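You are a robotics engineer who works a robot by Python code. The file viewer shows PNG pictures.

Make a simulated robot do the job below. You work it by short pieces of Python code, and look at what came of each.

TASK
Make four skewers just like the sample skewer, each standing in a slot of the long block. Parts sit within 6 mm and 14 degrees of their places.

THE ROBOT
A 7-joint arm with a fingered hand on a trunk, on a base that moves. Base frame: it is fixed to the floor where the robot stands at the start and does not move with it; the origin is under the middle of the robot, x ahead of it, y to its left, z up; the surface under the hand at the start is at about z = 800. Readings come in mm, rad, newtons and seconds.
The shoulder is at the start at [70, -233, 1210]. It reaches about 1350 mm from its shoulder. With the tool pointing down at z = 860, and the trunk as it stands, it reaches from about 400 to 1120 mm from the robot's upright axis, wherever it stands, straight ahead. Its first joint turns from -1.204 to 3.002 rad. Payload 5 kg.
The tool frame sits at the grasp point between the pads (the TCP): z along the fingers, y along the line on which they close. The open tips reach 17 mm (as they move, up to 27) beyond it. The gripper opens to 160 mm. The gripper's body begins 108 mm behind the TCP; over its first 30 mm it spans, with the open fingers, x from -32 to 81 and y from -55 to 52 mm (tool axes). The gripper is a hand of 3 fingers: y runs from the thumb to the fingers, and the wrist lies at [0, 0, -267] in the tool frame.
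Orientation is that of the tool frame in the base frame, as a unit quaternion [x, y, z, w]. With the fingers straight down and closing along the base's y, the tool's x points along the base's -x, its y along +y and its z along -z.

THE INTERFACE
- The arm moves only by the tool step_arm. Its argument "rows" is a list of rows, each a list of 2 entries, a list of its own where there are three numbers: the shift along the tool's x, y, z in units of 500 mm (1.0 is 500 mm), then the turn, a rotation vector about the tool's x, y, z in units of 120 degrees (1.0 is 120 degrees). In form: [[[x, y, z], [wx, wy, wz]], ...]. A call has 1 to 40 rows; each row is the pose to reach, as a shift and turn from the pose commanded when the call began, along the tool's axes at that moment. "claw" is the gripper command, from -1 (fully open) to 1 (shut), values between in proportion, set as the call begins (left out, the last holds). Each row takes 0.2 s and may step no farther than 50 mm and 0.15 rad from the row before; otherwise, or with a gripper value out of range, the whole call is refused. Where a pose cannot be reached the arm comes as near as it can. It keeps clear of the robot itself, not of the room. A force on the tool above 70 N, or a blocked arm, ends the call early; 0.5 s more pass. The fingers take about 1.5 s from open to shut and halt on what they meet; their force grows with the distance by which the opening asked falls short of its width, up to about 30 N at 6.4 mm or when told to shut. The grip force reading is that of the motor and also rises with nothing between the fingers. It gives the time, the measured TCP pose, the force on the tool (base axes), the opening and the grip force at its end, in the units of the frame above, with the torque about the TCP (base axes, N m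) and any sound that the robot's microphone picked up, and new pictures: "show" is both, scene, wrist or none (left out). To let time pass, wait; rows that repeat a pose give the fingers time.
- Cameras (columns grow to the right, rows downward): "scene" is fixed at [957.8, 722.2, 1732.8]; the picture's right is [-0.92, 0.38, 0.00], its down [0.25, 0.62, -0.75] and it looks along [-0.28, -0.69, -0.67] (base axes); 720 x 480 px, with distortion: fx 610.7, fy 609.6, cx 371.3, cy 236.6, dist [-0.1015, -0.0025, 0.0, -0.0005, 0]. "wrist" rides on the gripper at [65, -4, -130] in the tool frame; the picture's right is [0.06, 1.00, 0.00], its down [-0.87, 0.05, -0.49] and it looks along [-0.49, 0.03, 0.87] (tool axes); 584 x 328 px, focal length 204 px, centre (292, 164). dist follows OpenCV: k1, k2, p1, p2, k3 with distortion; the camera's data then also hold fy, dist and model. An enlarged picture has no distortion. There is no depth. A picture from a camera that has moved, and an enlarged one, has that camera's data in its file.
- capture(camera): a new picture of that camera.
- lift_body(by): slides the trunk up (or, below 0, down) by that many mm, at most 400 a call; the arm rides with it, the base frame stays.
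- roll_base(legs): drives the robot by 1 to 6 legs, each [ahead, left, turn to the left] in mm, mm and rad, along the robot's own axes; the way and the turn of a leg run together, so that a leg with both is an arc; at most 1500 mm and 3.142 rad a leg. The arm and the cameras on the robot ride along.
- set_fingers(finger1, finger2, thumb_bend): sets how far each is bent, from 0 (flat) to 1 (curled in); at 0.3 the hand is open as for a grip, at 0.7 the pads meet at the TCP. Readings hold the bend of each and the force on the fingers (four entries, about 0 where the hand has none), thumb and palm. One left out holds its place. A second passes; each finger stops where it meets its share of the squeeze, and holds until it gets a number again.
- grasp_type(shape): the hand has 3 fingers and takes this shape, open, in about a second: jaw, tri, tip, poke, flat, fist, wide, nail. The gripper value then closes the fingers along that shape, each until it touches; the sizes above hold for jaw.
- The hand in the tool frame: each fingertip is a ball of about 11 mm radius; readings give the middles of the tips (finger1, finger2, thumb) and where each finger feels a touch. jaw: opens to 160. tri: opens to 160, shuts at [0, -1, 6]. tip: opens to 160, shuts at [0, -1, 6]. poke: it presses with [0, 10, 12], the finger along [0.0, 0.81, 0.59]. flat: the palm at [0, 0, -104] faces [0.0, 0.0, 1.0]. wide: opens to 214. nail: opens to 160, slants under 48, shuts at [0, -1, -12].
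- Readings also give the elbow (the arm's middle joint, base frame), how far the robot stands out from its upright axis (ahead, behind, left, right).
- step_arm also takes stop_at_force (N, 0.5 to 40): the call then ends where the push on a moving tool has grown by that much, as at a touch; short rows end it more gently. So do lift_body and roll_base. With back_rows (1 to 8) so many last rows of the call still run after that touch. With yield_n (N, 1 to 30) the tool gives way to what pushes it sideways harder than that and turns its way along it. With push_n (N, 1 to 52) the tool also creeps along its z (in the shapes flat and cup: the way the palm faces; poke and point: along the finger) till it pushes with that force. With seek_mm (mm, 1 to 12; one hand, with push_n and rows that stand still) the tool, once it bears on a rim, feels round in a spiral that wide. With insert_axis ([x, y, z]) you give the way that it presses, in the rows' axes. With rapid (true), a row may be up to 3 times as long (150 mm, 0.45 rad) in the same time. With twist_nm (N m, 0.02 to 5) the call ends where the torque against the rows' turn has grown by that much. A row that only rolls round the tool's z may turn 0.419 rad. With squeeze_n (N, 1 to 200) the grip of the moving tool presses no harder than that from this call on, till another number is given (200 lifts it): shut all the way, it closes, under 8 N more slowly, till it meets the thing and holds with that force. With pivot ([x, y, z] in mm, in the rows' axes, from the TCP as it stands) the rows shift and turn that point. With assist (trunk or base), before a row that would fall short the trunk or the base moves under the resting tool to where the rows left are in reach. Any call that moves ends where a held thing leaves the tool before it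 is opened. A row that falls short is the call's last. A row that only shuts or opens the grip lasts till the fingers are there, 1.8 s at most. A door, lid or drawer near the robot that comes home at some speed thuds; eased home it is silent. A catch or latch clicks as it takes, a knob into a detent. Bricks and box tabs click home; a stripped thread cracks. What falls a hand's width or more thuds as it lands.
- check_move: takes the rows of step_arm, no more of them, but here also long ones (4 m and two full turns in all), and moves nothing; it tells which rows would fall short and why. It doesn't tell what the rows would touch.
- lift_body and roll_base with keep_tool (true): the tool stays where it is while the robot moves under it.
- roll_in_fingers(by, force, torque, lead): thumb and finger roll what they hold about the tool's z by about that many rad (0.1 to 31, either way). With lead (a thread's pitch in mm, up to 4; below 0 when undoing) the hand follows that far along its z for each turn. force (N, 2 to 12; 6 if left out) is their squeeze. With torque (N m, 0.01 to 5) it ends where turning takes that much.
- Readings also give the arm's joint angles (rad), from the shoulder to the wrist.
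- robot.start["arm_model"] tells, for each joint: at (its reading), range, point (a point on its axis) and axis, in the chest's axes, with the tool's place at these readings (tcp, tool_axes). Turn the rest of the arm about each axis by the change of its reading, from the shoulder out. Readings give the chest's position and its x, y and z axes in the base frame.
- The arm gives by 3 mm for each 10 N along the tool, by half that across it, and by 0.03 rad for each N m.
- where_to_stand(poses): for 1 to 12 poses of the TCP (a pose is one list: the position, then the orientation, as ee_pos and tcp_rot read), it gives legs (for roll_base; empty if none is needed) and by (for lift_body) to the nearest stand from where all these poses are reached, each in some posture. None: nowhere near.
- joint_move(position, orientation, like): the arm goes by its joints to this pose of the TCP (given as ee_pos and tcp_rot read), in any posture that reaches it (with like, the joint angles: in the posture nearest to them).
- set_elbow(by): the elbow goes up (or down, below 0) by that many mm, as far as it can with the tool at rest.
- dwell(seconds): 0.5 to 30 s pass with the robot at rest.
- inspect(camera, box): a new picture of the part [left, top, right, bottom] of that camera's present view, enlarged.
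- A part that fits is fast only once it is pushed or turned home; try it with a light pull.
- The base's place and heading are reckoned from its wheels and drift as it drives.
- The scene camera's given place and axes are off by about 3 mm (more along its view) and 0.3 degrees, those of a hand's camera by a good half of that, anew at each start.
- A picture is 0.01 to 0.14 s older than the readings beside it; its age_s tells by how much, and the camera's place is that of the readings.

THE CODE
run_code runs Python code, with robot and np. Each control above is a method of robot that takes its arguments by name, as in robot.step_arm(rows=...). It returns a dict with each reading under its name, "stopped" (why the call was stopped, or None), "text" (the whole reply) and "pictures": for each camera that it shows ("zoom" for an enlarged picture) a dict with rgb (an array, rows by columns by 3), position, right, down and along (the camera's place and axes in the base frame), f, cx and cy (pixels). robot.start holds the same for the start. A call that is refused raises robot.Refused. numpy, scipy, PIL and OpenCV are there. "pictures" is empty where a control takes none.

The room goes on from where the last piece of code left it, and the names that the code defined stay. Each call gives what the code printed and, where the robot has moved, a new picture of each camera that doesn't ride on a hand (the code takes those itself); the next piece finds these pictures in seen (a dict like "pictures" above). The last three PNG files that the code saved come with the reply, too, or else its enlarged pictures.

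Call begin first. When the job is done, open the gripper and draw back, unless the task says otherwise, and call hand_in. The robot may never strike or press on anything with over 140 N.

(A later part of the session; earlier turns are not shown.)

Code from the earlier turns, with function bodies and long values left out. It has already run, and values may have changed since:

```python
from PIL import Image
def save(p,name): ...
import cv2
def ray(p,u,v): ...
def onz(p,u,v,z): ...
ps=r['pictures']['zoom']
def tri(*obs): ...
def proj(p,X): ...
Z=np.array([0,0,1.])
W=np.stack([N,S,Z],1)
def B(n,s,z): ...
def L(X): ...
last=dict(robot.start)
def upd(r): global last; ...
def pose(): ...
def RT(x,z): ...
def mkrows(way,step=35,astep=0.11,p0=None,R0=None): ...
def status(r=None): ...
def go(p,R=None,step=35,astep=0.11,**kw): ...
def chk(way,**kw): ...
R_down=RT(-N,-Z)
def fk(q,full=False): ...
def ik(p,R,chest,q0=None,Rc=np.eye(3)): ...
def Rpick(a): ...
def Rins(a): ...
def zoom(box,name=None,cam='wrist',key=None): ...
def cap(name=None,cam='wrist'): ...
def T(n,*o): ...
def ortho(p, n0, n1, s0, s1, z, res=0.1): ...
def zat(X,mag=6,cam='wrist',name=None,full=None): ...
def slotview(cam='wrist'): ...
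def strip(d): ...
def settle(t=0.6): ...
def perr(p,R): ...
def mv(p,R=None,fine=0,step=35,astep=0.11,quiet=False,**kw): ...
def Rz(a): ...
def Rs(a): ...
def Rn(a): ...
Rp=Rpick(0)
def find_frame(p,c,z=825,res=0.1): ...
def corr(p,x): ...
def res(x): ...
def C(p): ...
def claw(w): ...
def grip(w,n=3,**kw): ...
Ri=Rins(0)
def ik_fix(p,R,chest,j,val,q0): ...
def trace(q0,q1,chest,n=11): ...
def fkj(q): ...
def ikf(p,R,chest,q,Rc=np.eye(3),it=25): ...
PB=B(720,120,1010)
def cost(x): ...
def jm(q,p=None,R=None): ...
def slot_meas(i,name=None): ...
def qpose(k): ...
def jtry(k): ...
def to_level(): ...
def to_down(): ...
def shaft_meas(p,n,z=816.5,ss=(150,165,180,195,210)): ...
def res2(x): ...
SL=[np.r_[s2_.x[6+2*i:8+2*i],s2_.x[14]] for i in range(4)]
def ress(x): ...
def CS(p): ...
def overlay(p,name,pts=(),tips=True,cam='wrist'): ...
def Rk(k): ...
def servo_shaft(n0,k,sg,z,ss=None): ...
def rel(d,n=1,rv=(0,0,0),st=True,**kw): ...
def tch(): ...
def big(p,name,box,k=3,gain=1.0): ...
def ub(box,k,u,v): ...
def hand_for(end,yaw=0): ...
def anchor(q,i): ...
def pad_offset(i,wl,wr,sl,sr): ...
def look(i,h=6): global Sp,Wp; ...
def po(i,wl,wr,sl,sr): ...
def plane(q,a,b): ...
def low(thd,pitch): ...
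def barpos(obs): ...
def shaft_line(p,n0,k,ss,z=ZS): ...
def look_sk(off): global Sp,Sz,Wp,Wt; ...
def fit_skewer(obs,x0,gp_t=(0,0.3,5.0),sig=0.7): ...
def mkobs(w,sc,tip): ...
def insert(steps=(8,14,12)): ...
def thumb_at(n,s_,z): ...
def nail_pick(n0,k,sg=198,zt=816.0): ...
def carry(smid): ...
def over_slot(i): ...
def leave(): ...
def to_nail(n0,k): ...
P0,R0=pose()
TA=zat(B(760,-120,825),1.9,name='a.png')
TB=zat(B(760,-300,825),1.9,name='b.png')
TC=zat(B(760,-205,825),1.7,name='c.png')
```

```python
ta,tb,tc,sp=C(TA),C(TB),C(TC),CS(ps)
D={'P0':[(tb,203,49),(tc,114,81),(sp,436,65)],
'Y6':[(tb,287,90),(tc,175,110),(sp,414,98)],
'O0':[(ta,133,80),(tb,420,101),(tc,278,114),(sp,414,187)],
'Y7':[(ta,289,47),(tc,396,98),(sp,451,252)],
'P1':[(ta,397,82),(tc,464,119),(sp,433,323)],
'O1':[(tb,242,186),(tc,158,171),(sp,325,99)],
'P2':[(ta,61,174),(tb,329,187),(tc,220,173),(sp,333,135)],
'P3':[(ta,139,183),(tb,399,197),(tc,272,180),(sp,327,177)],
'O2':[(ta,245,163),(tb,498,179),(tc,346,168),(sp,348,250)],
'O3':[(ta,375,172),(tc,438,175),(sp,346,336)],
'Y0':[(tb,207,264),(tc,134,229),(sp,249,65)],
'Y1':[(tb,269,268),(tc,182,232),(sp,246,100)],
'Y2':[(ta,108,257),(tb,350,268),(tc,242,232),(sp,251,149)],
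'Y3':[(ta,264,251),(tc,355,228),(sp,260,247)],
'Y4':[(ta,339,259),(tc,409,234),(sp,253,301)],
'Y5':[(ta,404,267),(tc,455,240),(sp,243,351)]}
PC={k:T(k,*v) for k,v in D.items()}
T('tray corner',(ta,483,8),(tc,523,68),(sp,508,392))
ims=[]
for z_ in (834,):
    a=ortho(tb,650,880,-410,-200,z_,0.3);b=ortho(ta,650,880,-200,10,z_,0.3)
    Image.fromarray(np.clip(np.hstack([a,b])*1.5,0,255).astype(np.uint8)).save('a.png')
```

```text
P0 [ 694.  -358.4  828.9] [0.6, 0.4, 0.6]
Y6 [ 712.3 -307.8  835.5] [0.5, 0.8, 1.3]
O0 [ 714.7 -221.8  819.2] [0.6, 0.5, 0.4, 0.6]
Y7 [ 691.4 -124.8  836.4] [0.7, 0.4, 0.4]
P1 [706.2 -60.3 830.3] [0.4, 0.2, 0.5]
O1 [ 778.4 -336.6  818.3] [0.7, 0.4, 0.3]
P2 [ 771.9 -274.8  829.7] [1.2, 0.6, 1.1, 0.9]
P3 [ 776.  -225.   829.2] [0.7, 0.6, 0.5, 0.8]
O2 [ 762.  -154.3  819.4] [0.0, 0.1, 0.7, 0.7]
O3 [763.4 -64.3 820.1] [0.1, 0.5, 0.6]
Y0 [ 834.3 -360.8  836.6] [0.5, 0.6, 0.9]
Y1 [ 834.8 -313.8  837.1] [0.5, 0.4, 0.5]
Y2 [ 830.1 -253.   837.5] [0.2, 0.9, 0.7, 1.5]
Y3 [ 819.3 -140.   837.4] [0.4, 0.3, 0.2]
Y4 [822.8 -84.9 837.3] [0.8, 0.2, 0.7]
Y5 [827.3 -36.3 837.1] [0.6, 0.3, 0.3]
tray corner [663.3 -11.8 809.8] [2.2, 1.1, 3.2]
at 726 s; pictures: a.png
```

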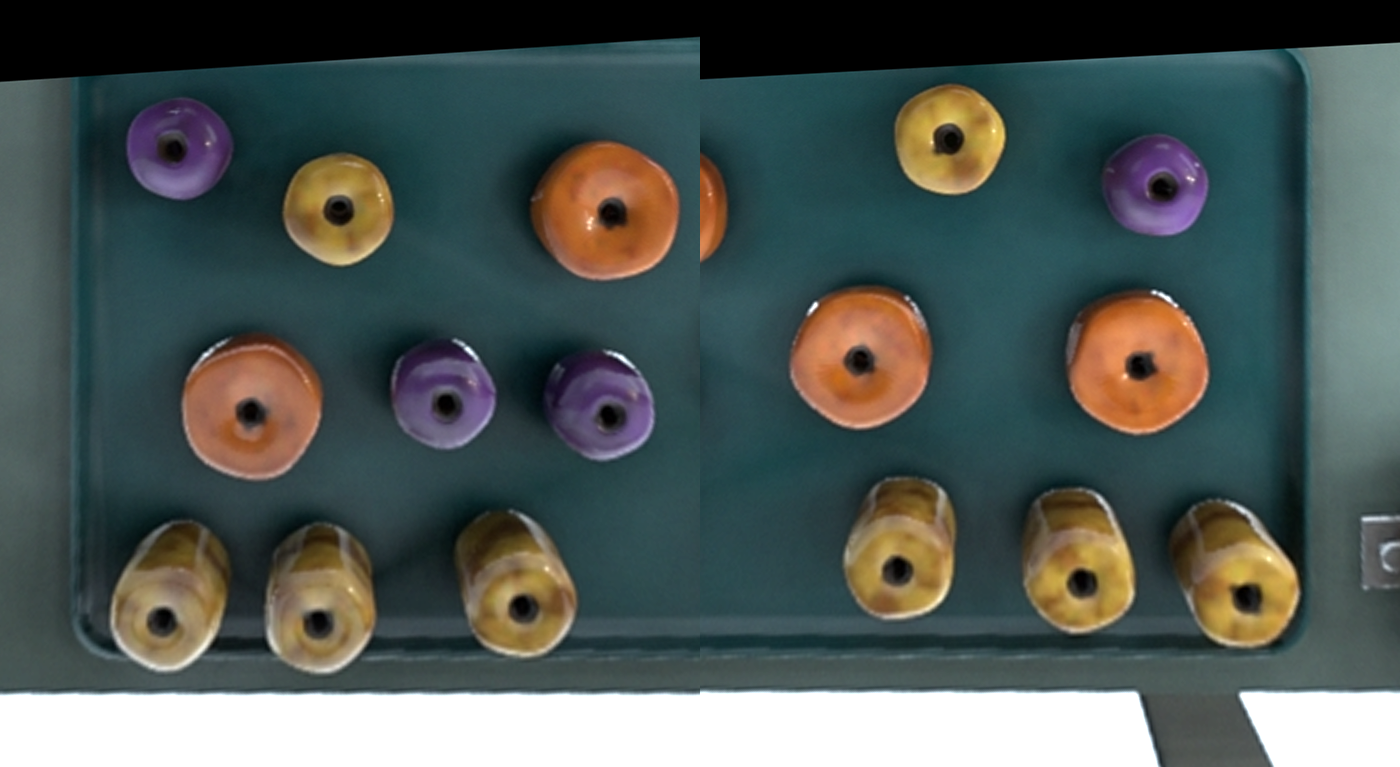

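```python
RAD={'O':22,'Y':16.8,'P':16}; TOP={'O':820,'Y':837.7,'P':830.8}; BALL={'O':815.5,'Y':828,'P':818}; OPEN={'O':50,'Y':40,'P':39}
YOFF={'O':1.3,'Y':1.7,'P':1.8}
def hand_pts(w):
    yb=w/2+11; a=np.radians(np.interp(w,[6,40,110],[36,28,10])); P=[]
    for x,sg_ in ((15,1),(-15,1),(0,-1)):
        ch_=[np.array([x,sg_*yb-0.7,5.5,11.5]),np.array([x,sg_*(yb+25*np.sin(a))-0.7,5.5-25*np.cos(a),14]),np.array([x,sg_*(50+0.17*w),-48,15]),np.array([x,sg_*38,-105,15])]
        for u,v in zip(ch_[:-1],ch_[1:]): P+=[u+(v-u)*t for t in np.linspace(0,1,6)]
    P+=[np.array([62,-4,-125,25]),np.array([-25,0,-115,22])]
    return np.array(P)
def clearance(k,psi,remain):
    t=k[0]; R=W.T@Rz(psi)@R_down; H=hand_pts(OPEN[t])
    p=np.r_[PC[k][:2],BALL[t]+5.5]-R@np.array([0,YOFF[t],0])
    X=H[:,:3]@R.T+p; r=H[:,3]; out={}
    for j in remain:
        if j==k: continue
        dr=np.linalg.norm(X[:,:2]-PC[j][:2],axis=1)-RAD[j[0]]; dz=X[:,2]-TOP[j[0]]
        out[j]=(np.hypot(np.clip(dr,0,None),np.clip(dz,0,None))-r).min()
    dr=np.min([X[:,0]-668,858-X[:,0],X[:,1]+387,-18-X[:,1]],0); out['rim']=(np.hypot(np.clip(dr,0,None),np.clip(X[:,2]-812,0,None))-r).min()
    out['mull']=(np.hypot(np.clip(897-X[:,0],0,None),np.clip(np.abs(X[:,1]+32)-24,0,None))-r).min()
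    out['bar']=(np.hypot(X[:,0]-917,X[:,2]-885)-7-r).min()
    out['sk0']=(np.hypot(X[:,0]-830,X[:,1]-75)-25-r).min()
    out['blk']=(np.linalg.norm([np.clip(795-X[:,0],0,None),np.clip(35-X[:,1],0,None),np.clip(X[:,2]-836,0,None)],axis=0)-r).min()
    j=min(out,key=out.get); return out[j],j
remain=list(PC); PLAN=[]
for t in 'OOOOYYYYPPPPYYYY':
    best=None
    for k in remain:
        if k[0]!=t: continue
        for psi in range(-50,171,5):
            c,j=clearance(k,psi,remain); sc_=min(c,12)-abs(psi-80)*0.02
            if best is None or sc_>best[0]: best=(sc_,k,psi,c,j)
    PLAN.append(best[1:3]); remain.remove(best[1]); print(best[1:3],round(best[3],1),best[4])
def tips_pic():
    global TP
    TP=[zat(W@(SL[i]*[1,1,0]+[0,0,1003]),6,cam='scene') for i in range(4)]
    ims=[]
    for i,p in enumerate(TP):
        im=ortho(CS(p),SL[i][0]-15,SL[i][0]+15,SL[i][1]-20,SL[i][1]+30,1005.5,0.1).transpose(1,0,2)[:,::-1].copy()
        cv2.drawMarker(im,(150,200),(0,0,255),cv2.MARKER_CROSS,16,1); ims.append(im)
    Image.fromarray(np.hstack(ims)).save('a.png')
def set_tips(uv):
    global TIP
    TIP=[np.array([SL[i][0]+(150-(u-300*i))*0.1,SL[i][1]+(v-200)*0.1,1005.5]) for i,(u,v) in enumerate(uv)]
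    print([(t-SL[i]).round(1)[:2] for i,t in enumerate(TIP)])
tips_pic()
```

```text
('O0', 15) 9.9 Y6
('O2', 145) 8.2 Y3
('O3', 145) 3.6 rim
('O1', 145) 2.4 Y1
('Y6', 30) 11.9 rim
('Y3', 130) 9.2 rim
('Y4', 125) 6.3 rim
('Y7', -15) 6.9 P1
('P3', 100) 6.5 Y2
('P2', 25) 13.3 Y1
('P1', 0) 3.9 rim
('P0', 80) -5.5 rim
('Y2', 40) 5.7 rim
('Y1', 70) 4.5 rim
('Y0', 70) 4.5 rim
('Y5', 60) 4.5 rim
at 726 s; pictures: a.png
```

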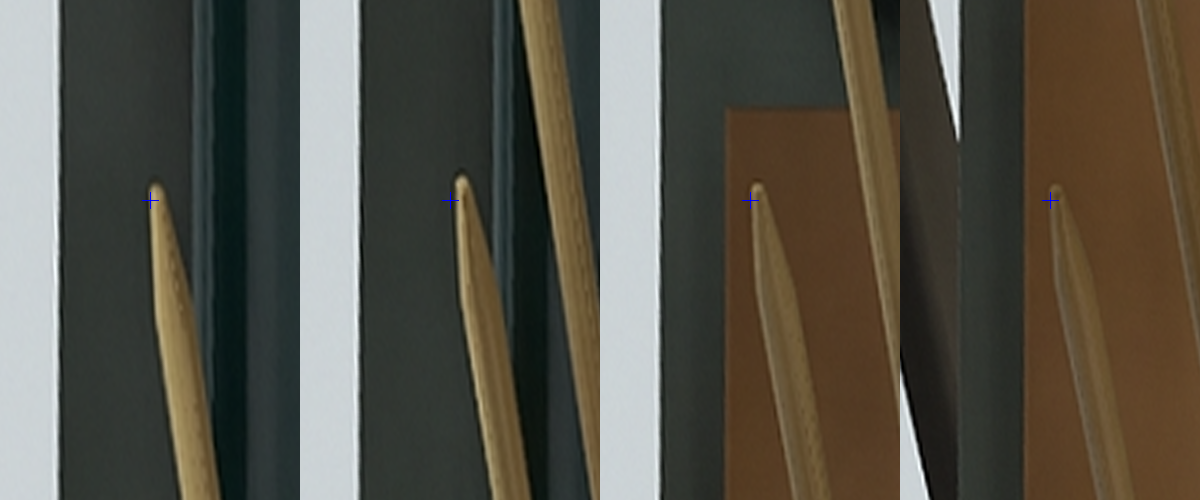

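```python
set_tips([(156,188),(461,180),(758,187),(1056,189)])
def clearance(k,psi,remain):
    t=k[0]; R=W.T@Rz(psi)@R_down; H=hand_pts(OPEN[t])
    p=np.r_[PC[k][:2],BALL[t]+5.5]-R@np.array([0,YOFF[t],0])
    X=H[:,:3]@R.T+p; r=H[:,3]; out={}
    for j in remain:
        if j==k: continue
        dr=np.linalg.norm(X[:,:2]-PC[j][:2],axis=1)-RAD[j[0]]; dz=X[:,2]-TOP[j[0]]
        out[j]=(np.hypot(np.clip(dr,0,None),np.clip(dz,0,None))-r).min()
    dr=np.min([X[:,0]-664,858-X[:,0],X[:,1]+391,-12-X[:,1]],0); out['rim']=(np.hypot(np.clip(dr,0,None),np.clip(X[:,2]-811.5,0,None))-r).min()+2
    out['mull']=(np.hypot(np.clip(897-X[:,0],0,None),np.clip(np.abs(X[:,1]+32)-24,0,None))-r).min()-3
    out['bar']=(np.hypot(X[:,0]-917,X[:,2]-885)-7-r).min()-3
    out['sk0']=(np.hypot(X[:,0]-830,X[:,1]-75)-25-r).min()
    out['blk']=(np.linalg.norm([np.clip(795-X[:,0],0,None),np.clip(35-X[:,1],0,None),np.clip(X[:,2]-836,0,None)],axis=0)-r).min()
    j=min(out,key=out.get); return out[j],j
def best_psi(k,remain):
    cs=[(min(clearance(k,psi,remain)[0],10)-abs(psi-80)*0.015,psi) for psi in range(-50,171,5)]
    psi=max(cs)[1]; return (psi,)+clearance(k,psi,remain)
remain=list(PC); state=[0,0,0,0]; PLAN=[]
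while remain:
    opts=[]
    for k in remain:
        sk=[i for i in range(4) if state[i]<4 and 'OYPY'[state[i]]==k[0]]
        if sk: psi,c,j=best_psi(k,remain); opts.append((c,k,psi,j,min(sk,key=lambda i:(state[i],-i))))
    c,k,psi,j,i=max(opts); PLAN.append((k,psi,i,state[i])); state[i]+=1; remain.remove(k); print(PLAN[-1],round(c,1),j)
def find_hole(q,c,z,R=9):
    res=0.15; im=ortho(q,c[0]-R-6,c[0]+R+6,c[1]-R-6,c[1]+R+6,z,res).astype(np.float32)
    g=np.log(im.max(2)+15)
    r=int(4.4/res); k=int(6.5/res); yy,xx=np.mgrid[-k:k+1,-k:k+1]; d=np.hypot(xx,yy)
    t=np.where(d<r,-1.0/(d<r).sum(),np.where(d<=k,1.0/((d>=r)&(d<=k)).sum(),0)).astype(np.float32)
    m=cv2.filter2D(g,-1,t,borderType=cv2.BORDER_REPLICATE); m[:k]=m[-k:]=-9; m[:,:k]=m[:,-k:]=-9
    y,x=np.unravel_index(np.argmax(m),m.shape)
    vis=np.clip(im*1.5,0,255).astype(np.uint8).copy(); cv2.circle(vis,(int(x),int(y)),r,(0,255,0),1)
    return np.array([c[0]-R-6+y*res,c[1]-R-6+x*res,z]),float(m[y,x]),vis
def hover_piece(k,psi):
    t=k[0]; R=Rz(psi)@R_down
    p=L(pose()[0]); zt=max(900,min(p[2],960))
    mv(B(min(PC[k][0],790),PC[k][1],zt),R,quiet=True)
    mv(W@np.r_[PC[k][:2],868]-R@[0,YOFF[t],0],R,step=20,stop_at_force=3)
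    z=zat(W@np.r_[PC[k][:2],TOP[t]],2.5); c,sc_,vis=find_hole(C(z),PC[k],TOP[t]-0.7); print('hole',c.round(1),'d',(c-PC[k]).round(1)[:2],round(sc_,2))
    return c,z,vis
k,psi,i,lev=PLAN[0]
grip(OPEN[k[0]],7,squeeze_n=7)
c,z,vis=hover_piece(k,psi); overlay(z,'a.png',[W@c]); Image.fromarray(vis).save('b.png')
```

```text
[array([-0.6, -1.2]), array([-1.1, -2. ]), array([-0.8, -1.3]), array([-0.6, -1.1])]
('O0', 20, 3, 0) 12.2 P2
('Y6', 85, 3, 1) 9.7 O1
('O3', 150, 2, 0) 9.5 rim
('O2', 145, 1, 0) 8.2 Y3
('Y3', 125, 2, 1) 10.5 rim
('Y4', 125, 1, 1) 8.3 mull
('P1', 25, 3, 2) 8.1 rim
('Y7', 0, 3, 3) 11.2 rim
('O1', 150, 0, 0) 6.6 Y1
('Y5', 55, 0, 1) 7.0 rim
('P3', 100, 2, 2) 6.5 Y2
('P2', 25, 1, 2) 13.3 Y1
('Y2', 45, 2, 3) 7.5 rim
('Y1', 55, 1, 3) 7.0 rim
('P0', -40, 0, 2) 0.3 rim
('Y0', 60, 0, 3) 7.0 rim
w 50.7 ff 0.0 [[14.8, 34.9, 5.2], [-14.8, 35.8, 5.7], [0.6, -37.3, 4.9]] [0.0, 0.1, 0.0, 0.0, 0.1, 0.0] None
t 736.1 L [ 715.  -224.2  866.5] F [ 0.5  0.5 -0.3] w 50.7 ff 0.2 J [1.541, 1.063, -2.068, 1.932, -1.084, -0.199, 0.78] stop None
hole [ 706.1 -215.   819.3] d [-8.5  6.8] 0.24
at 736 s; pictures: scene, a.png, b.png
```

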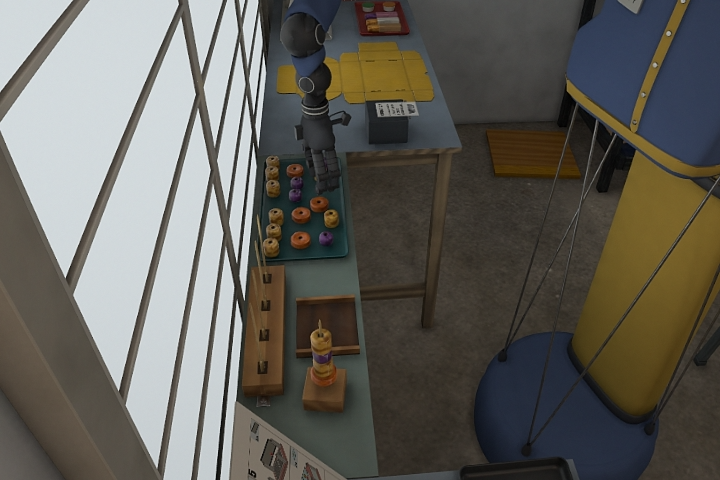

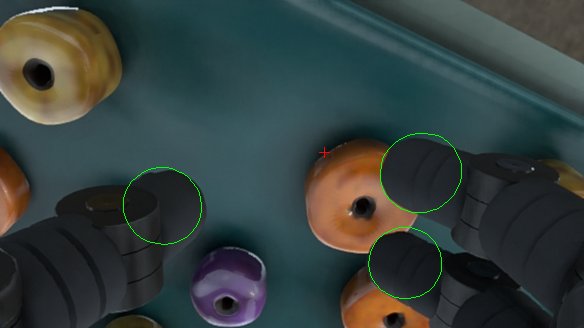

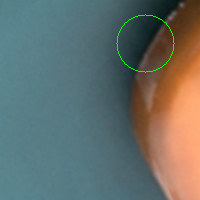

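```python
print(last['text'])
ps2=zoom([230,140,380,280],cam='scene')
Image.fromarray(np.hstack([ps['rgb'][:,150:560],ps2['rgb'][:,150:560]]).astype(np.uint8)).save('a.png')
settle(2)
z=zat(B(720,-200,820),1.6,name='b.png')
print(L(onz(C(z),*proj(C(z),B(720,-200,820)),819.3)))
```

```text
time_s: 736.1
ee_pos: [615.1, -428.0, 866.5]
tcp_rot: [-0.023, 1.0, -0.001, 0.0]
ft_force: [0.6, 0.3, -0.3]
mean force: [-0.25, -0.21, -0.26]
wrist_torque: [-0.05, 0.01, -0.03]
width: 50.7
finger_force: 0.2
shape: jaw
bend: [0.58, 0.58, 0.57]
finger forces: [0.1, 0.0, 0.0, 0.0, 0.0, 0.1]
fingertips: [[14.8, 34.9, 5.2], [-14.8, 35.8, 5.7], [0.6, -37.3, 4.9]]
joint angles: [1.541, 1.063, -2.068, 1.932, -1.084, -0.199, 0.78]
elbow: [370.0, -705.8, 1434.0]
trunk travel left (down, up): [-851.0, 89.0]
robot x, y, heading: [-1.6, -2.7, 0.003]
stands out: [703.0, 280.0, 280.0, 811.0]
chest position: [5.6, -7.5, 1460.8]
chest axes: [[1.0, 0.0, -0.0037], [0.0, 1.0, 0.0053], [0.0037, -0.0053, 1.0]]
[ 720.26427448 -199.79241288  819.3       ]
at 738 s; pictures: scene, a.png, b.png
```

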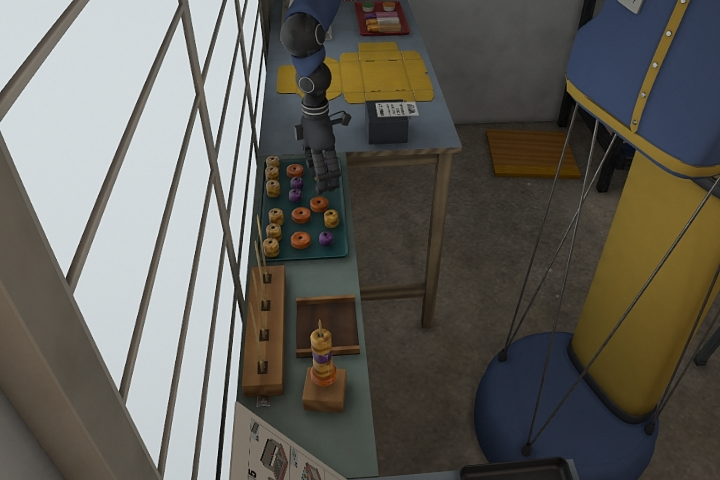

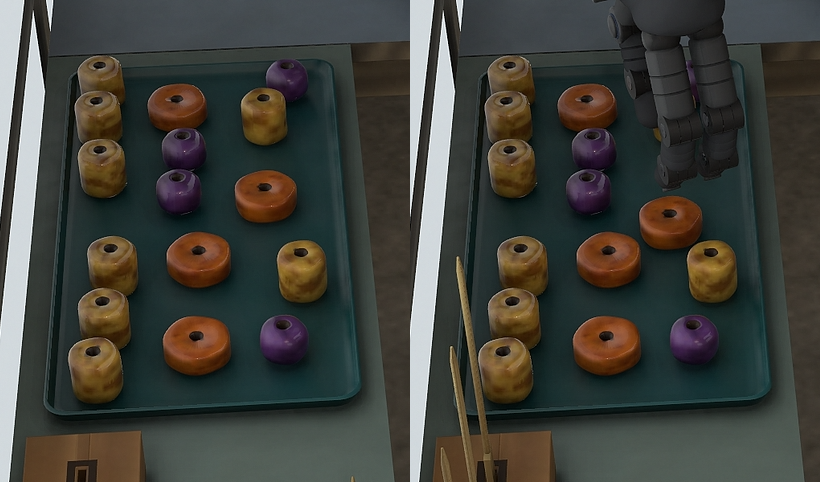

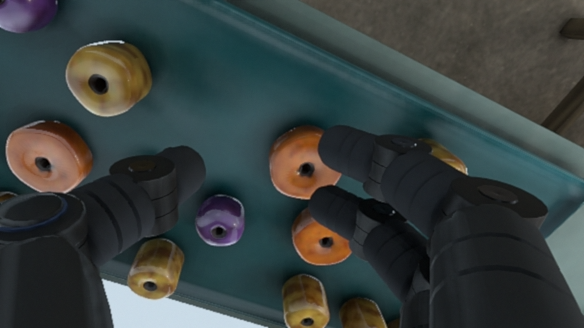

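```python
c,sc_,vis=find_hole(C(z),np.array([720,-196,0]),819.3); print(c,sc_); PC['O0']=c
def replan(remain,state):
    remain=list(remain); state=list(state); PL=[]
    while remain:
        opts=[]
        for k in remain:
            sk=[i for i in range(4) if state[i]<4 and 'OYPY'[state[i]]==k[0]]
            if sk: psi,c,j=best_psi(k,remain); opts.append((c,k,psi,j,min(sk,key=lambda i:(state[i],-i))))
        c,k,psi,j,i=max(opts); PL.append((k,psi,i,state[i])); state[i]+=1; remain.remove(k); print(PL[-1],round(c,1),j)
    return PL
REM=list(PC); STATE=[0,0,0,0]
PLAN=replan(REM,STATE)
k,psi,i,lev=PLAN[0]
c,z,vis=hover_piece(k,psi); overlay(z,'a.png',[W@c]); Image.fromarray(vis).save('b.png')
```

```text
[ 720.15 -192.1   819.3 ] 1.1852366924285889
('O3', 150, 3, 0) 9.5 rim
('Y6', 85, 3, 1) 9.7 O1
('P1', 25, 3, 2) 8.1 rim
('Y7', 0, 3, 3) 11.2 rim
('O2', 55, 2, 0) 11.8 O0
('Y3', 125, 2, 1) 10.5 rim
('O0', 100, 1, 0) 9.9 rim
('Y4', 125, 1, 1) 8.3 mull
('O1', 150, 0, 0) 6.6 Y1
('Y5', 55, 0, 1) 7.0 rim
('P3', 100, 2, 2) 6.5 Y2
('P2', 25, 1, 2) 13.3 Y1
('Y2', 45, 2, 3) 7.5 rim
('Y1', 55, 1, 3) 7.0 rim
('P0', -40, 0, 2) 0.3 rim
('Y0', 60, 0, 3) 7.0 rim
t 745.6 L [763.7 -63.5 867.8] F [-0.1 -0.  -0.3] w 50.7 ff 0.1 J [1.628, 0.737, -2.161, 1.803, -1.026, -0.086, -1.279] stop None
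hole [763.1 -63.7 819.3] d [-0.3  0.6] 1.21
at 746 s; pictures: scene, a.png, b.png
```

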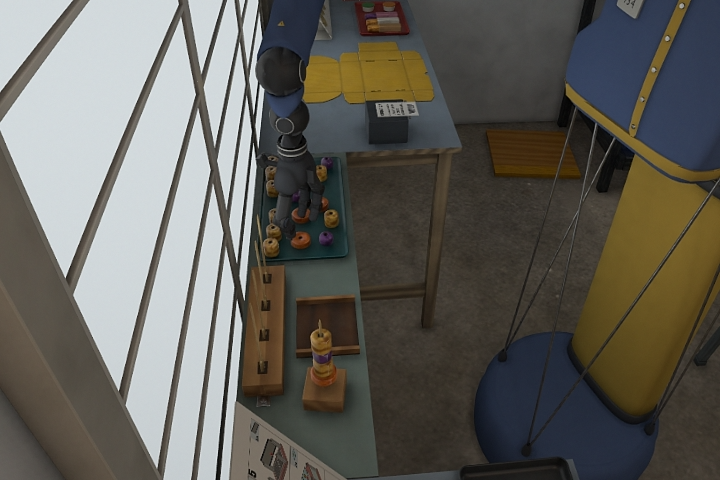

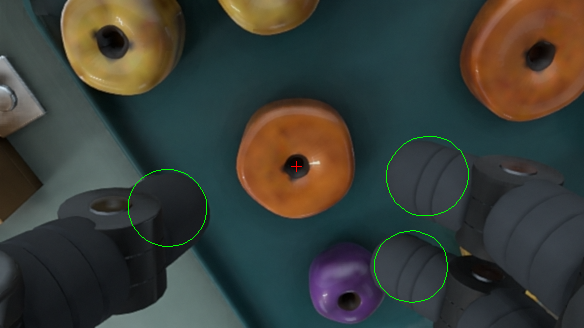

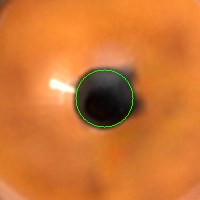

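```python
def see_piece(k,c):
    t=k[0]; z=zat(W@np.r_[c[:2],TOP[t]],2.5); c2,sc_,vis=find_hole(C(z),c,TOP[t]-0.7)
    print('  hole',c2.round(1),'d',(c2-c).round(1)[:2],round(sc_,2)); assert sc_>0.5 and np.linalg.norm((c2-c)[:2])<5,'piece not where expected'
    return c2,z
R=Rz(psi)@R_down; t='O'
mv(W@np.r_[c[:2],842]-R@[0,YOFF[t],0],R,step=8,stop_at_force=3)
c,z=see_piece(k,c)
mv(W@np.r_[c[:2],819]-R@[0,YOFF[t],0],R,step=3,stop_at_force=2.5); tch()
c,z=see_piece(k,c); overlay(z,'a.png',[W@c])
```

```text
t 747.6 L [763.8 -62.4 843.4] F [ 0.3 -0.7 -0.5] w 50.7 ff 0.0 J [1.592, 0.724, -2.164, 1.77, -1.002, -0.099, -1.297] stop None
  hole [763.1 -63.8 819.3] d [ 0.  -0.1] 1.22
STOPPED stopped in row 9: the force on the tool changed by as much as was asked; the commanded pose now lies on the row's line, as far along as the tool got
t 750.0 L [764.6 -62.4 822.8] F [0.1 0.7 0. ] w 50.8 ff 0.1 J [1.571, 0.717, -2.176, 1.752, -0.969, -0.11, -1.318] stop stopped in row 9: the force on the tool changed by as much as was asked; the commanded pose now lies on the row's line, as far along as the tool got
   w 50.8 ff 0.1 [0.2, 0.1, 0.0, 0.0, 0.0, 0.1] touch None
  hole [763.4 -63.4 819.3] d [0.3 0.4] 1.25
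at 750 s; pictures: scene, a.png
```

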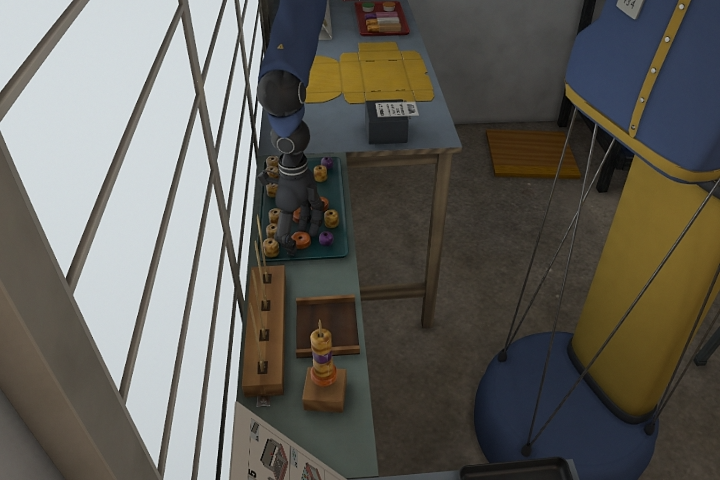

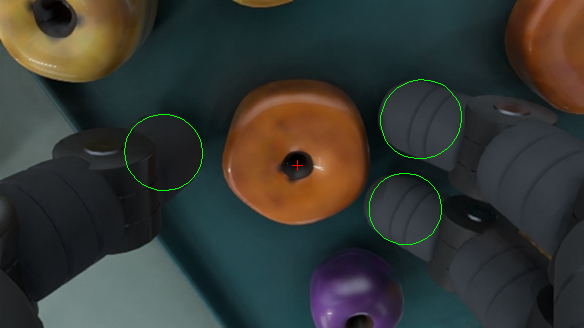

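```python
grip(0,8,squeeze_n=7); tch(); zgrab=pose()[0][2]
rel([0,0,12],n=3); tch(); settle(2); tch()
P0,R0=pose()
z=zat(P0,2.5); ztop=TOP['O']-0.7+P0[2]-zgrab
c2,sc_,vis=find_hole(C(z),L(P0),ztop); print((R0.T@(W@c2-P0)).round(1),sc_); overlay(z,'a.png',[W@c2])
zat(P0,6,cam='scene',name='b.png');
```

```text
w 34.9 ff 7.2 [[15.3, 28.6, 6.7], [-14.9, 27.8, 6.2], [-0.3, -29.1, 4.9]] [3.2, 3.3, 0.0, 0.1, 6.0, 0.0] None
   w 34.9 ff 7.2 [3.2, 3.3, 0.0, 0.1, 6.0, 0.0] touch [[10.1, 21.5, 7.7], [-10.7, 19.7, 6.8], [1.1, -19.1, 4.7]]
t 754.0 L [764.1 -62.6 835.2] F [-0.2  0.7  0.2] w 34.9 ff 6.2 J [1.585, 0.724, -2.169, 1.768, -0.983, -0.106, -1.311] stop None
   w 34.9 ff 6.2 [2.8, 3.3, 0.1, 0.0, 5.9, 0.0] touch [[8.5, 20.6, 5.5], [-11.7, 19.6, 6.1], [1.2, -18.4, 4.4]]
   w 34.9 ff 7.2 [2.8, 3.2, 0.0, 0.0, 5.9, 0.0] touch [[8.6, 21.4, 5.8], [-11.6, 19.8, 5.8], [0.4, -19.2, 5.5]]
[-1.5  0.7  3.6] 1.2006267309188843
at 756 s; pictures: scene, a.png, b.png
```

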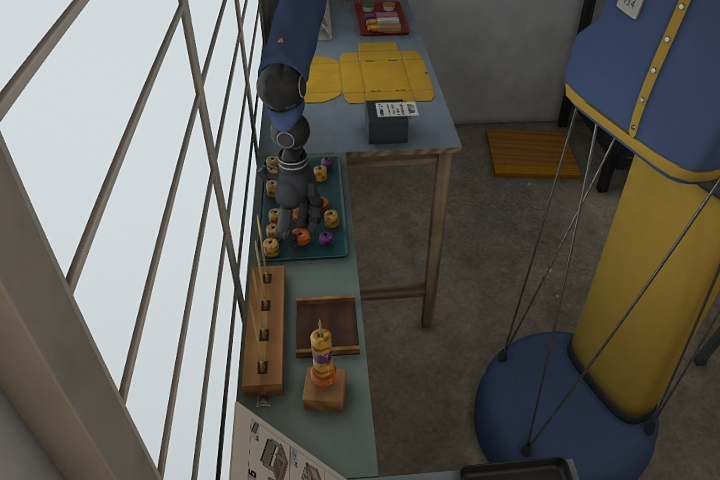

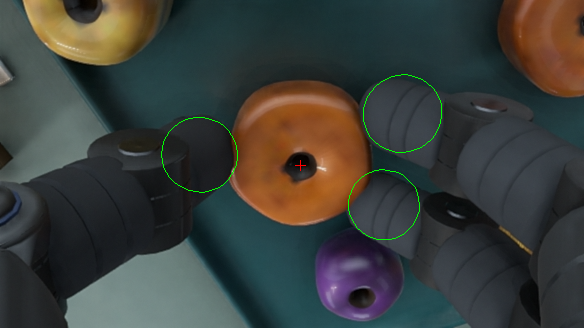

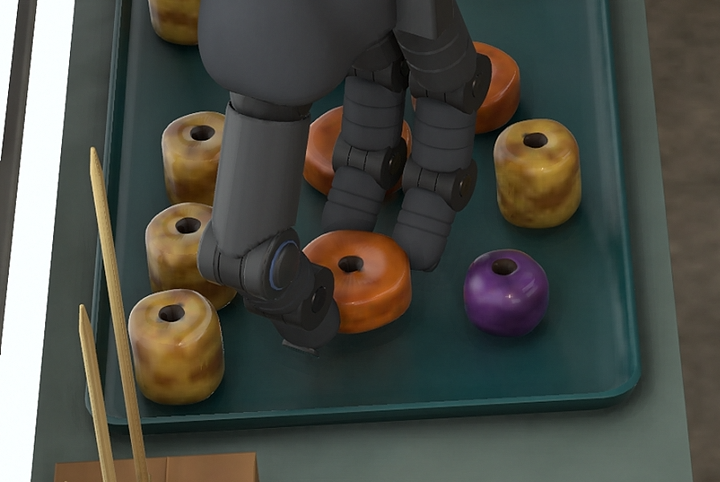

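```python
HT={'O':15.5,'Y':33.3,'P':26.5}
def inhand(ztool):
    P0,R0=pose(); z=zat(P0,2.5); c2,sc_,vis=find_hole(C(z),L(P0),P0[2]-ztool); h=R0.T@(W@c2-P0); print('  in hand',h.round(1),round(sc_,2)); assert sc_>0.5
    return h,z
def over_tip(i,h,t,gap=8):
    p=L(pose()[0]); R0=pose()[1]
    tgt=TIP[i]+[0,0,gap+HT[t]]; P=W@tgt-Rp@h; zt=P[2]+10
    mv(B(min(p[0],800),p[1],900),R0,step=20,quiet=True)
    mv(B(770,min(p[1],-60),zt),Rp,step=30,quiet=True)
    mv(B(780,max(TIP[i][1]-40,50),zt),Rp,step=30,quiet=True)
    mv(P+Z*10,Rp,step=15,stop_at_force=4,quiet=True)
    mv(P,Rp,step=5,stop_at_force=3); tch()
def scene_off(i,h,name='a.png'):
    P0,R0=pose(); X=L(P0+R0@h)
    z=zat(W@X-Z*12,6,cam='scene'); c2,sc_,vis=find_hole(CS(z),X,X[2],R=5)
    off=(c2-TIP[i])[:2]; print('  scene hole',c2.round(1),'vs reading',(c2-X).round(1)[:2],'off tip',off.round(1),round(sc_,2))
    w=zat(P0,2.5); overlay(w,'b.png',[W@TIP[i],W@(TIP[i]-[0,0,60]),W@(TIP[i]-[0,0,100]),W@(TIP[i]-[0,0,149])],tips=False)
    overlay(z,name,[W@c2,W@TIP[i]],tips=False,cam='scene')
    return off,sc_
h=R0.T@(W@c2-P0)
over_tip(3,h,'O')
h,_=inhand(h[2])
off,sc_=scene_off(3,h)
```

```text
t 769.2 L [ 831.5  295.7 1033.2] F [ 0.8  0.2 -0.2] w 34.8 ff 6.7 J [1.737, 0.164, -1.99, 1.311, -1.234, 0.251, -0.113] stop None
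   w 34.8 ff 6.7 [3.5, 3.2, 0.0, 0.0, 6.3, 0.0] touch [[9.2, 20.8, 5.9], [-10.6, 19.8, 6.2], [-0.1, -18.3, 4.5]]
  in hand [-1.1  1.7  3.6] 1.08
  scene hole [ 828.1  293.9 1029.6] vs reading [-1.7 -2.9] off tip [-1.9 -2.7] 1.06
at 769 s; pictures: scene, b.png, a.png
```

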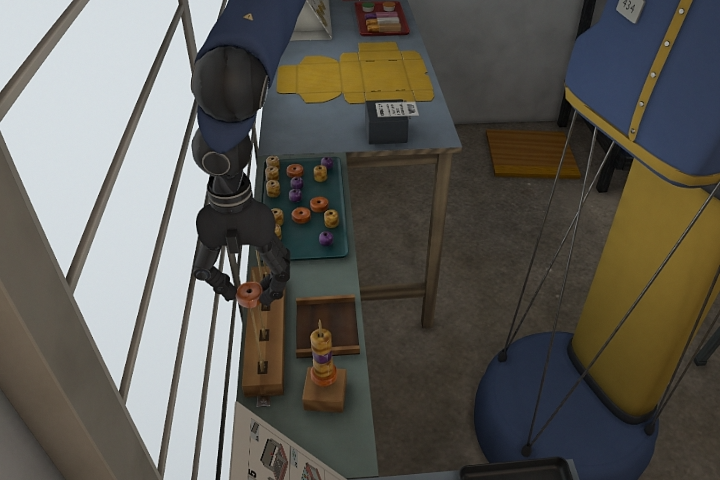

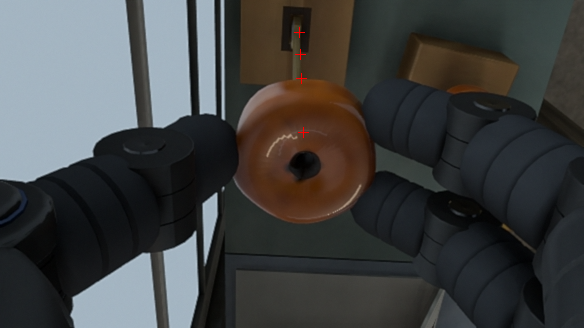

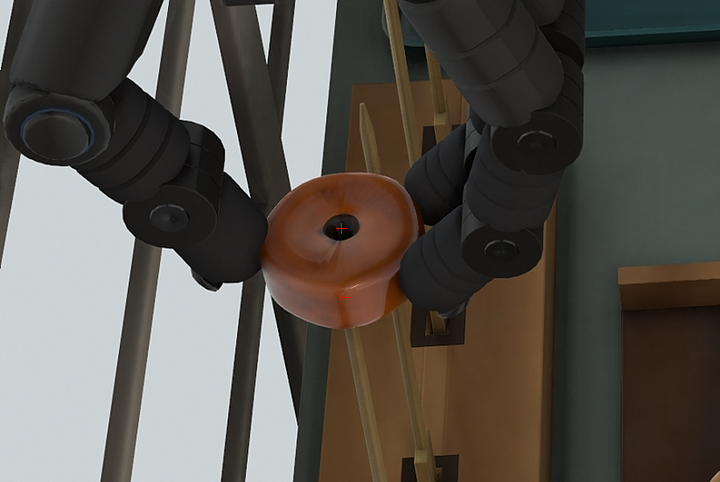

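```python
def inhand(ztool):
    P0,R0=pose(); z=zat(P0,2.5); c2,sc_,vis=find_hole(C(z),L(P0),P0[2]-ztool); h=R0.T@(W@c2-P0); assert sc_>0.5
    o=R0.T@(C(z)['position']-P0); d=h-o; h2=o+d*(-0.4-o[0])/d[0]
    hh=h+(h2-h)*0.4; print('  in hand',h.round(1),hh.round(1),round(sc_,2)); return hh
def offs(i,h):
    off,sc_=scene_off(i,h); P0,R0=pose(); X=L(P0+R0@h)
    o2=(X-TIP[i])[:2]-[0,0.6]
    if sc_<0.4: print('  scene detection weak'); return o2
    o=np.array([off[0],0.6*off[1]+0.4*o2[1]]); print('  offset',o.round(1)); return o
h=inhand(3.6)
for _ in range(3):
    o=offs(3,h)
    if np.abs(o).max()<0.9: break
    rel([-o[0]*0.85,-o[1]*0.85,0])
rel([0,0,-30],n=12,stop_at_force=2); tch()
zat(pose()[0],5,cam='scene',name='a.png'); zat(pose()[0],2.5,name='b.png');
```

```text
in hand [-1.1  1.7  3.6] [-0.8  1.6  3.1] 1.09
  scene hole [ 828.2  294.4 1030.1] vs reading [-1.7 -2.1] off tip [-1.8 -2.3] 1.07
  offset [-1.8 -1.6]
t 770.2 L [ 832.6  296.9 1033.3] F [ 0.1  0.  -0.7] w 34.8 ff 7.1 J [1.737, 0.161, -1.991, 1.302, -1.234, 0.255, -0.117] stop None
  scene hole [ 829.7  296.2 1030.2] vs reading [-1.2 -1.6] off tip [-0.3 -0.5] 1.06
  offset [-0.3 -0.1]
t 773.5 L [ 834.   296.5 1003.2] F [ 0.9  0.3 -0.3] w 34.8 ff 6.6 J [1.703, 0.157, -2.0, 1.286, -1.213, 0.232, -0.122] stop None
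   w 34.8 ff 6.6 [3.5, 3.3, 0.0, 0.0, 6.3, 0.1] touch [[8.6, 20.7, 6.3], [-10.8, 20.0, 6.2], [1.7, -18.9, 4.6]]
at 774 s; pictures: scene, a.png, b.png
```

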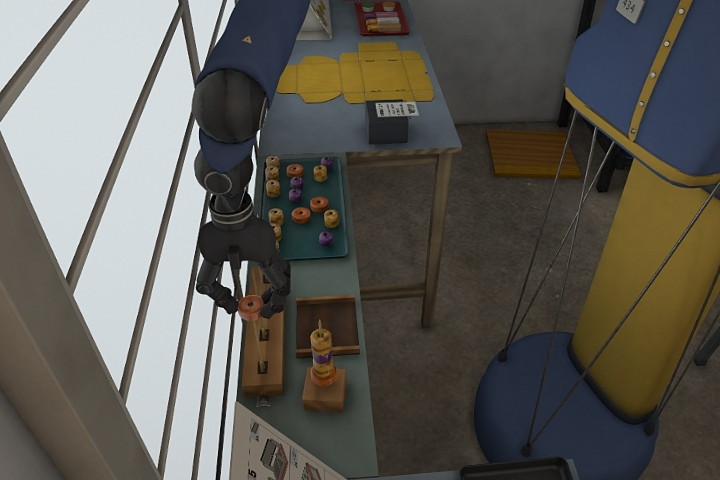

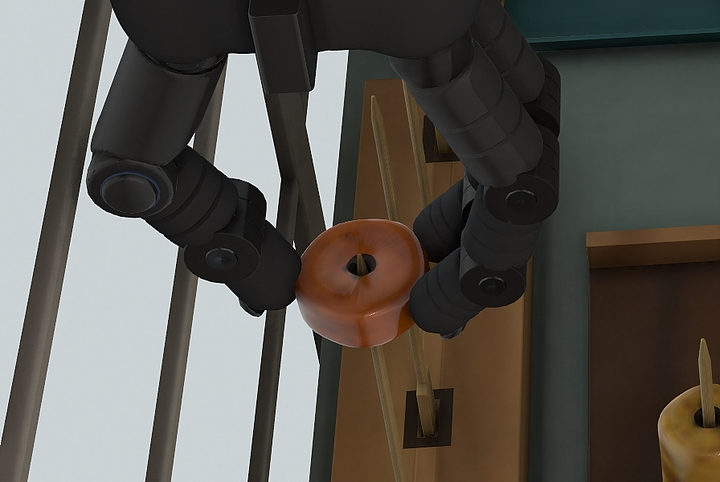

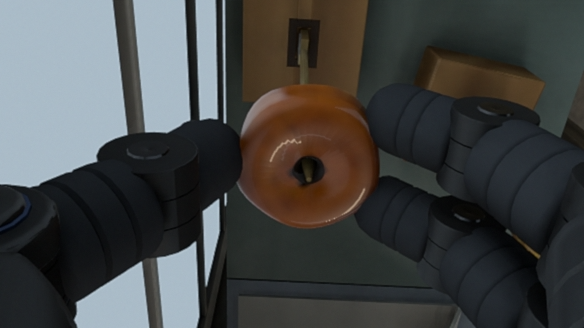

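```python
def down_to(zt,i,h):
    p=L(pose()[0]); 
    r=rel([0,0,zt+8-p[2]],n=int((p[2]-zt-8)/4)+1,stop_at_force=2.5); tch()
    if not r['stopped']:
        p=L(pose()[0]); r=rel([0,0,zt-p[2]],n=4,stop_at_force=2); tch()
    return r
r=down_to(908,3,h)
zat(pose()[0]+Z*30,4,cam='scene',name='a.png'); cap('b.png');
```

```text
t 778.8 L [832.9 296.7 916.4] F [-0.4  0.1 -1.1] w 35.0 ff 7.2 J [1.614, 0.133, -2.046, 1.227, -1.141, 0.187, -0.14] stop None
   w 35.0 ff 7.2 [3.0, 3.9, 0.0, 0.0, 6.6, 0.0] touch [[9.0, 20.3, 6.4], [-10.8, 20.2, 5.4], [1.1, -18.6, 5.3]]
t 780.5 L [833.9 297.  907.5] F [-0.2 -0.6  0.8] w 35.0 ff 6.8 J [1.602, 0.127, -2.049, 1.215, -1.134, 0.183, -0.145] stop None
   w 35.0 ff 6.8 [3.1, 4.2, 0.0, 0.0, 6.5, 0.0] touch [[8.2, 21.2, 5.6], [-11.7, 19.8, 6.2], [0.9, -19.3, 5.6]]
at 780 s; pictures: scene, a.png, b.png
```

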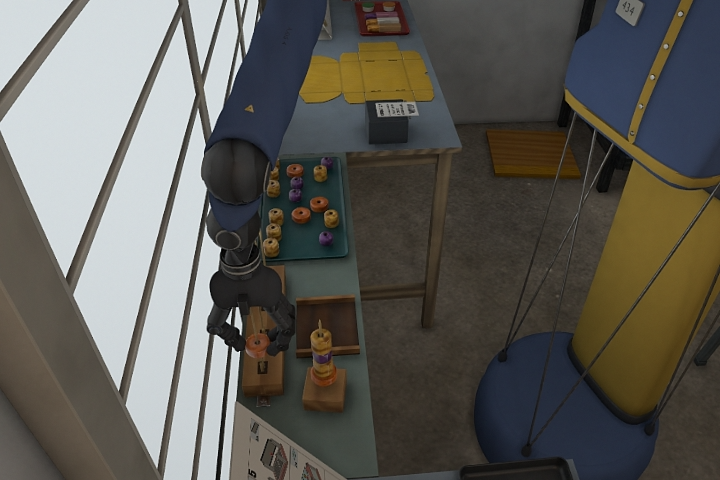

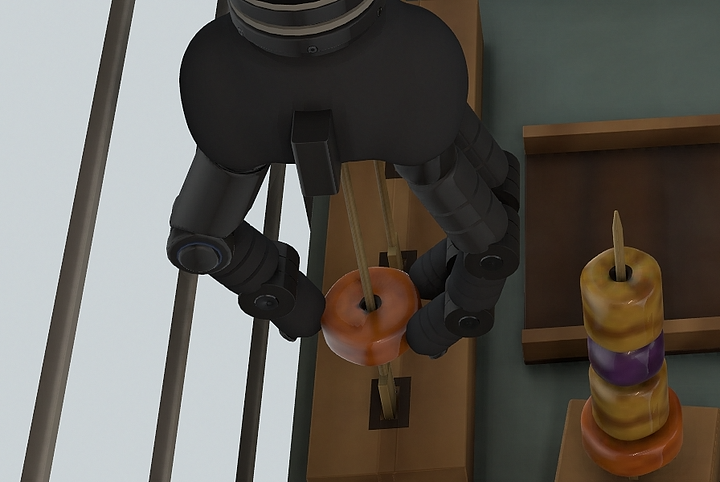

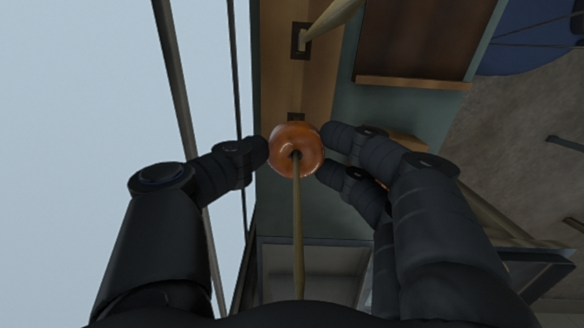

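```python
def shaft_in_hole(h,name='c.png'):
    P0,R0=pose(); X=L(P0+R0@h); z=zat(W@X,6); q=C(z)
    im=ortho(q,X[0]-10,X[0]+10,X[1]-10,X[1]+14,X[2],0.05).astype(np.float32)   # rows n, cols s
    vis=np.clip(im*2,0,255).astype(np.uint8).transpose(1,0,2)[:,::-1].copy(); cv2.circle(vis,(200,200),88,(0,255,0),1)
    Image.fromarray(vis).save(name)
    out=[]
    for dz in (30,40,50,60):
        im=ortho(C(zat(W@X+Z*45,3)) if dz==30 else q2,X[0]-9,X[0]+9,X[1]-0.6,X[1]+0.6,X[2]+dz,0.05).astype(float) if False else None
    q2=C(zat(W@X+Z*45,2.5))
    for dz in (42,48,54,60,66):
        im=ortho(q2,X[0]-9,X[0]+9,X[1]-0.6,X[1]+0.6,X[2]+dz,0.05).astype(float).mean(1)
        f=(im[:,0]+im[:,1]-2*im[:,2])/(im.sum(1)+30); f=np.convolve(f,np.r_[-np.ones(20),np.ones(80)/2,-np.ones(20)],'same'); f[:60]=f[-60:]=-99
        out.append(np.argmax(f)*0.05-9)
    print('  shaft minus hole, n:',np.round(out,1)); return float(np.median(out))
dn=shaft_in_hole(h)
```

```text
shaft minus hole, n: [0.3 0.3 0.4 0.5 0.5]
at 780 s; pictures: c.png
```

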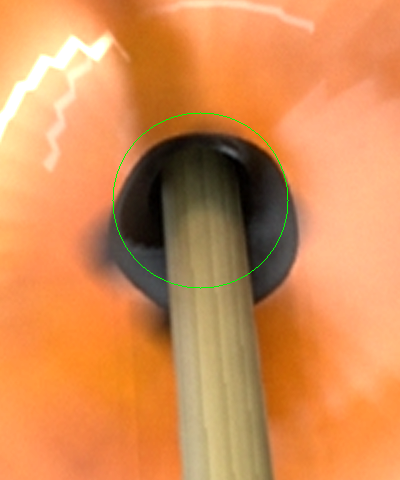

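```python
def release(wopen):
    r=grip(wopen,5); 
    if 'sound' in r['text']: print([l for l in r['text'].split('\n') if 'sound' in l])
    p=L(pose()[0]); mv(B(p[0],p[1],1045),Rp,step=14,stop_at_force=3)
release(46)
mv(B(770,200,1045),Rp)
zat(B(800,310,880),4,cam='scene',name='a.png'); zat(B(830,298,865),4,name='b.png');
```

```text
w 45.3 ff 0.0 [[15.4, 33.6, 5.4], [-15.3, 32.5, 5.8], [0.1, -35.5, 4.8]] [0.0, 0.0, 0.0, 0.0, 0.0, 0.0] None
t 788.8 L [ 833.3  296.1 1043.8] F [ 0.3 -0.4  0.5] w 45.3 ff 0.2 J [1.759, 0.171, -1.99, 1.319, -1.23, 0.271, -0.11] stop None
t 790.7 L [ 767.5  199.8 1048.4] F [ 0.5 -0.6  1.1] w 45.7 ff 0.0 J [1.794, 0.356, -1.97, 1.655, -1.239, 0.178, 0.028] stop None
POSE ERROR 4.2 0.01
at 791 s; pictures: scene, a.png, b.png
```

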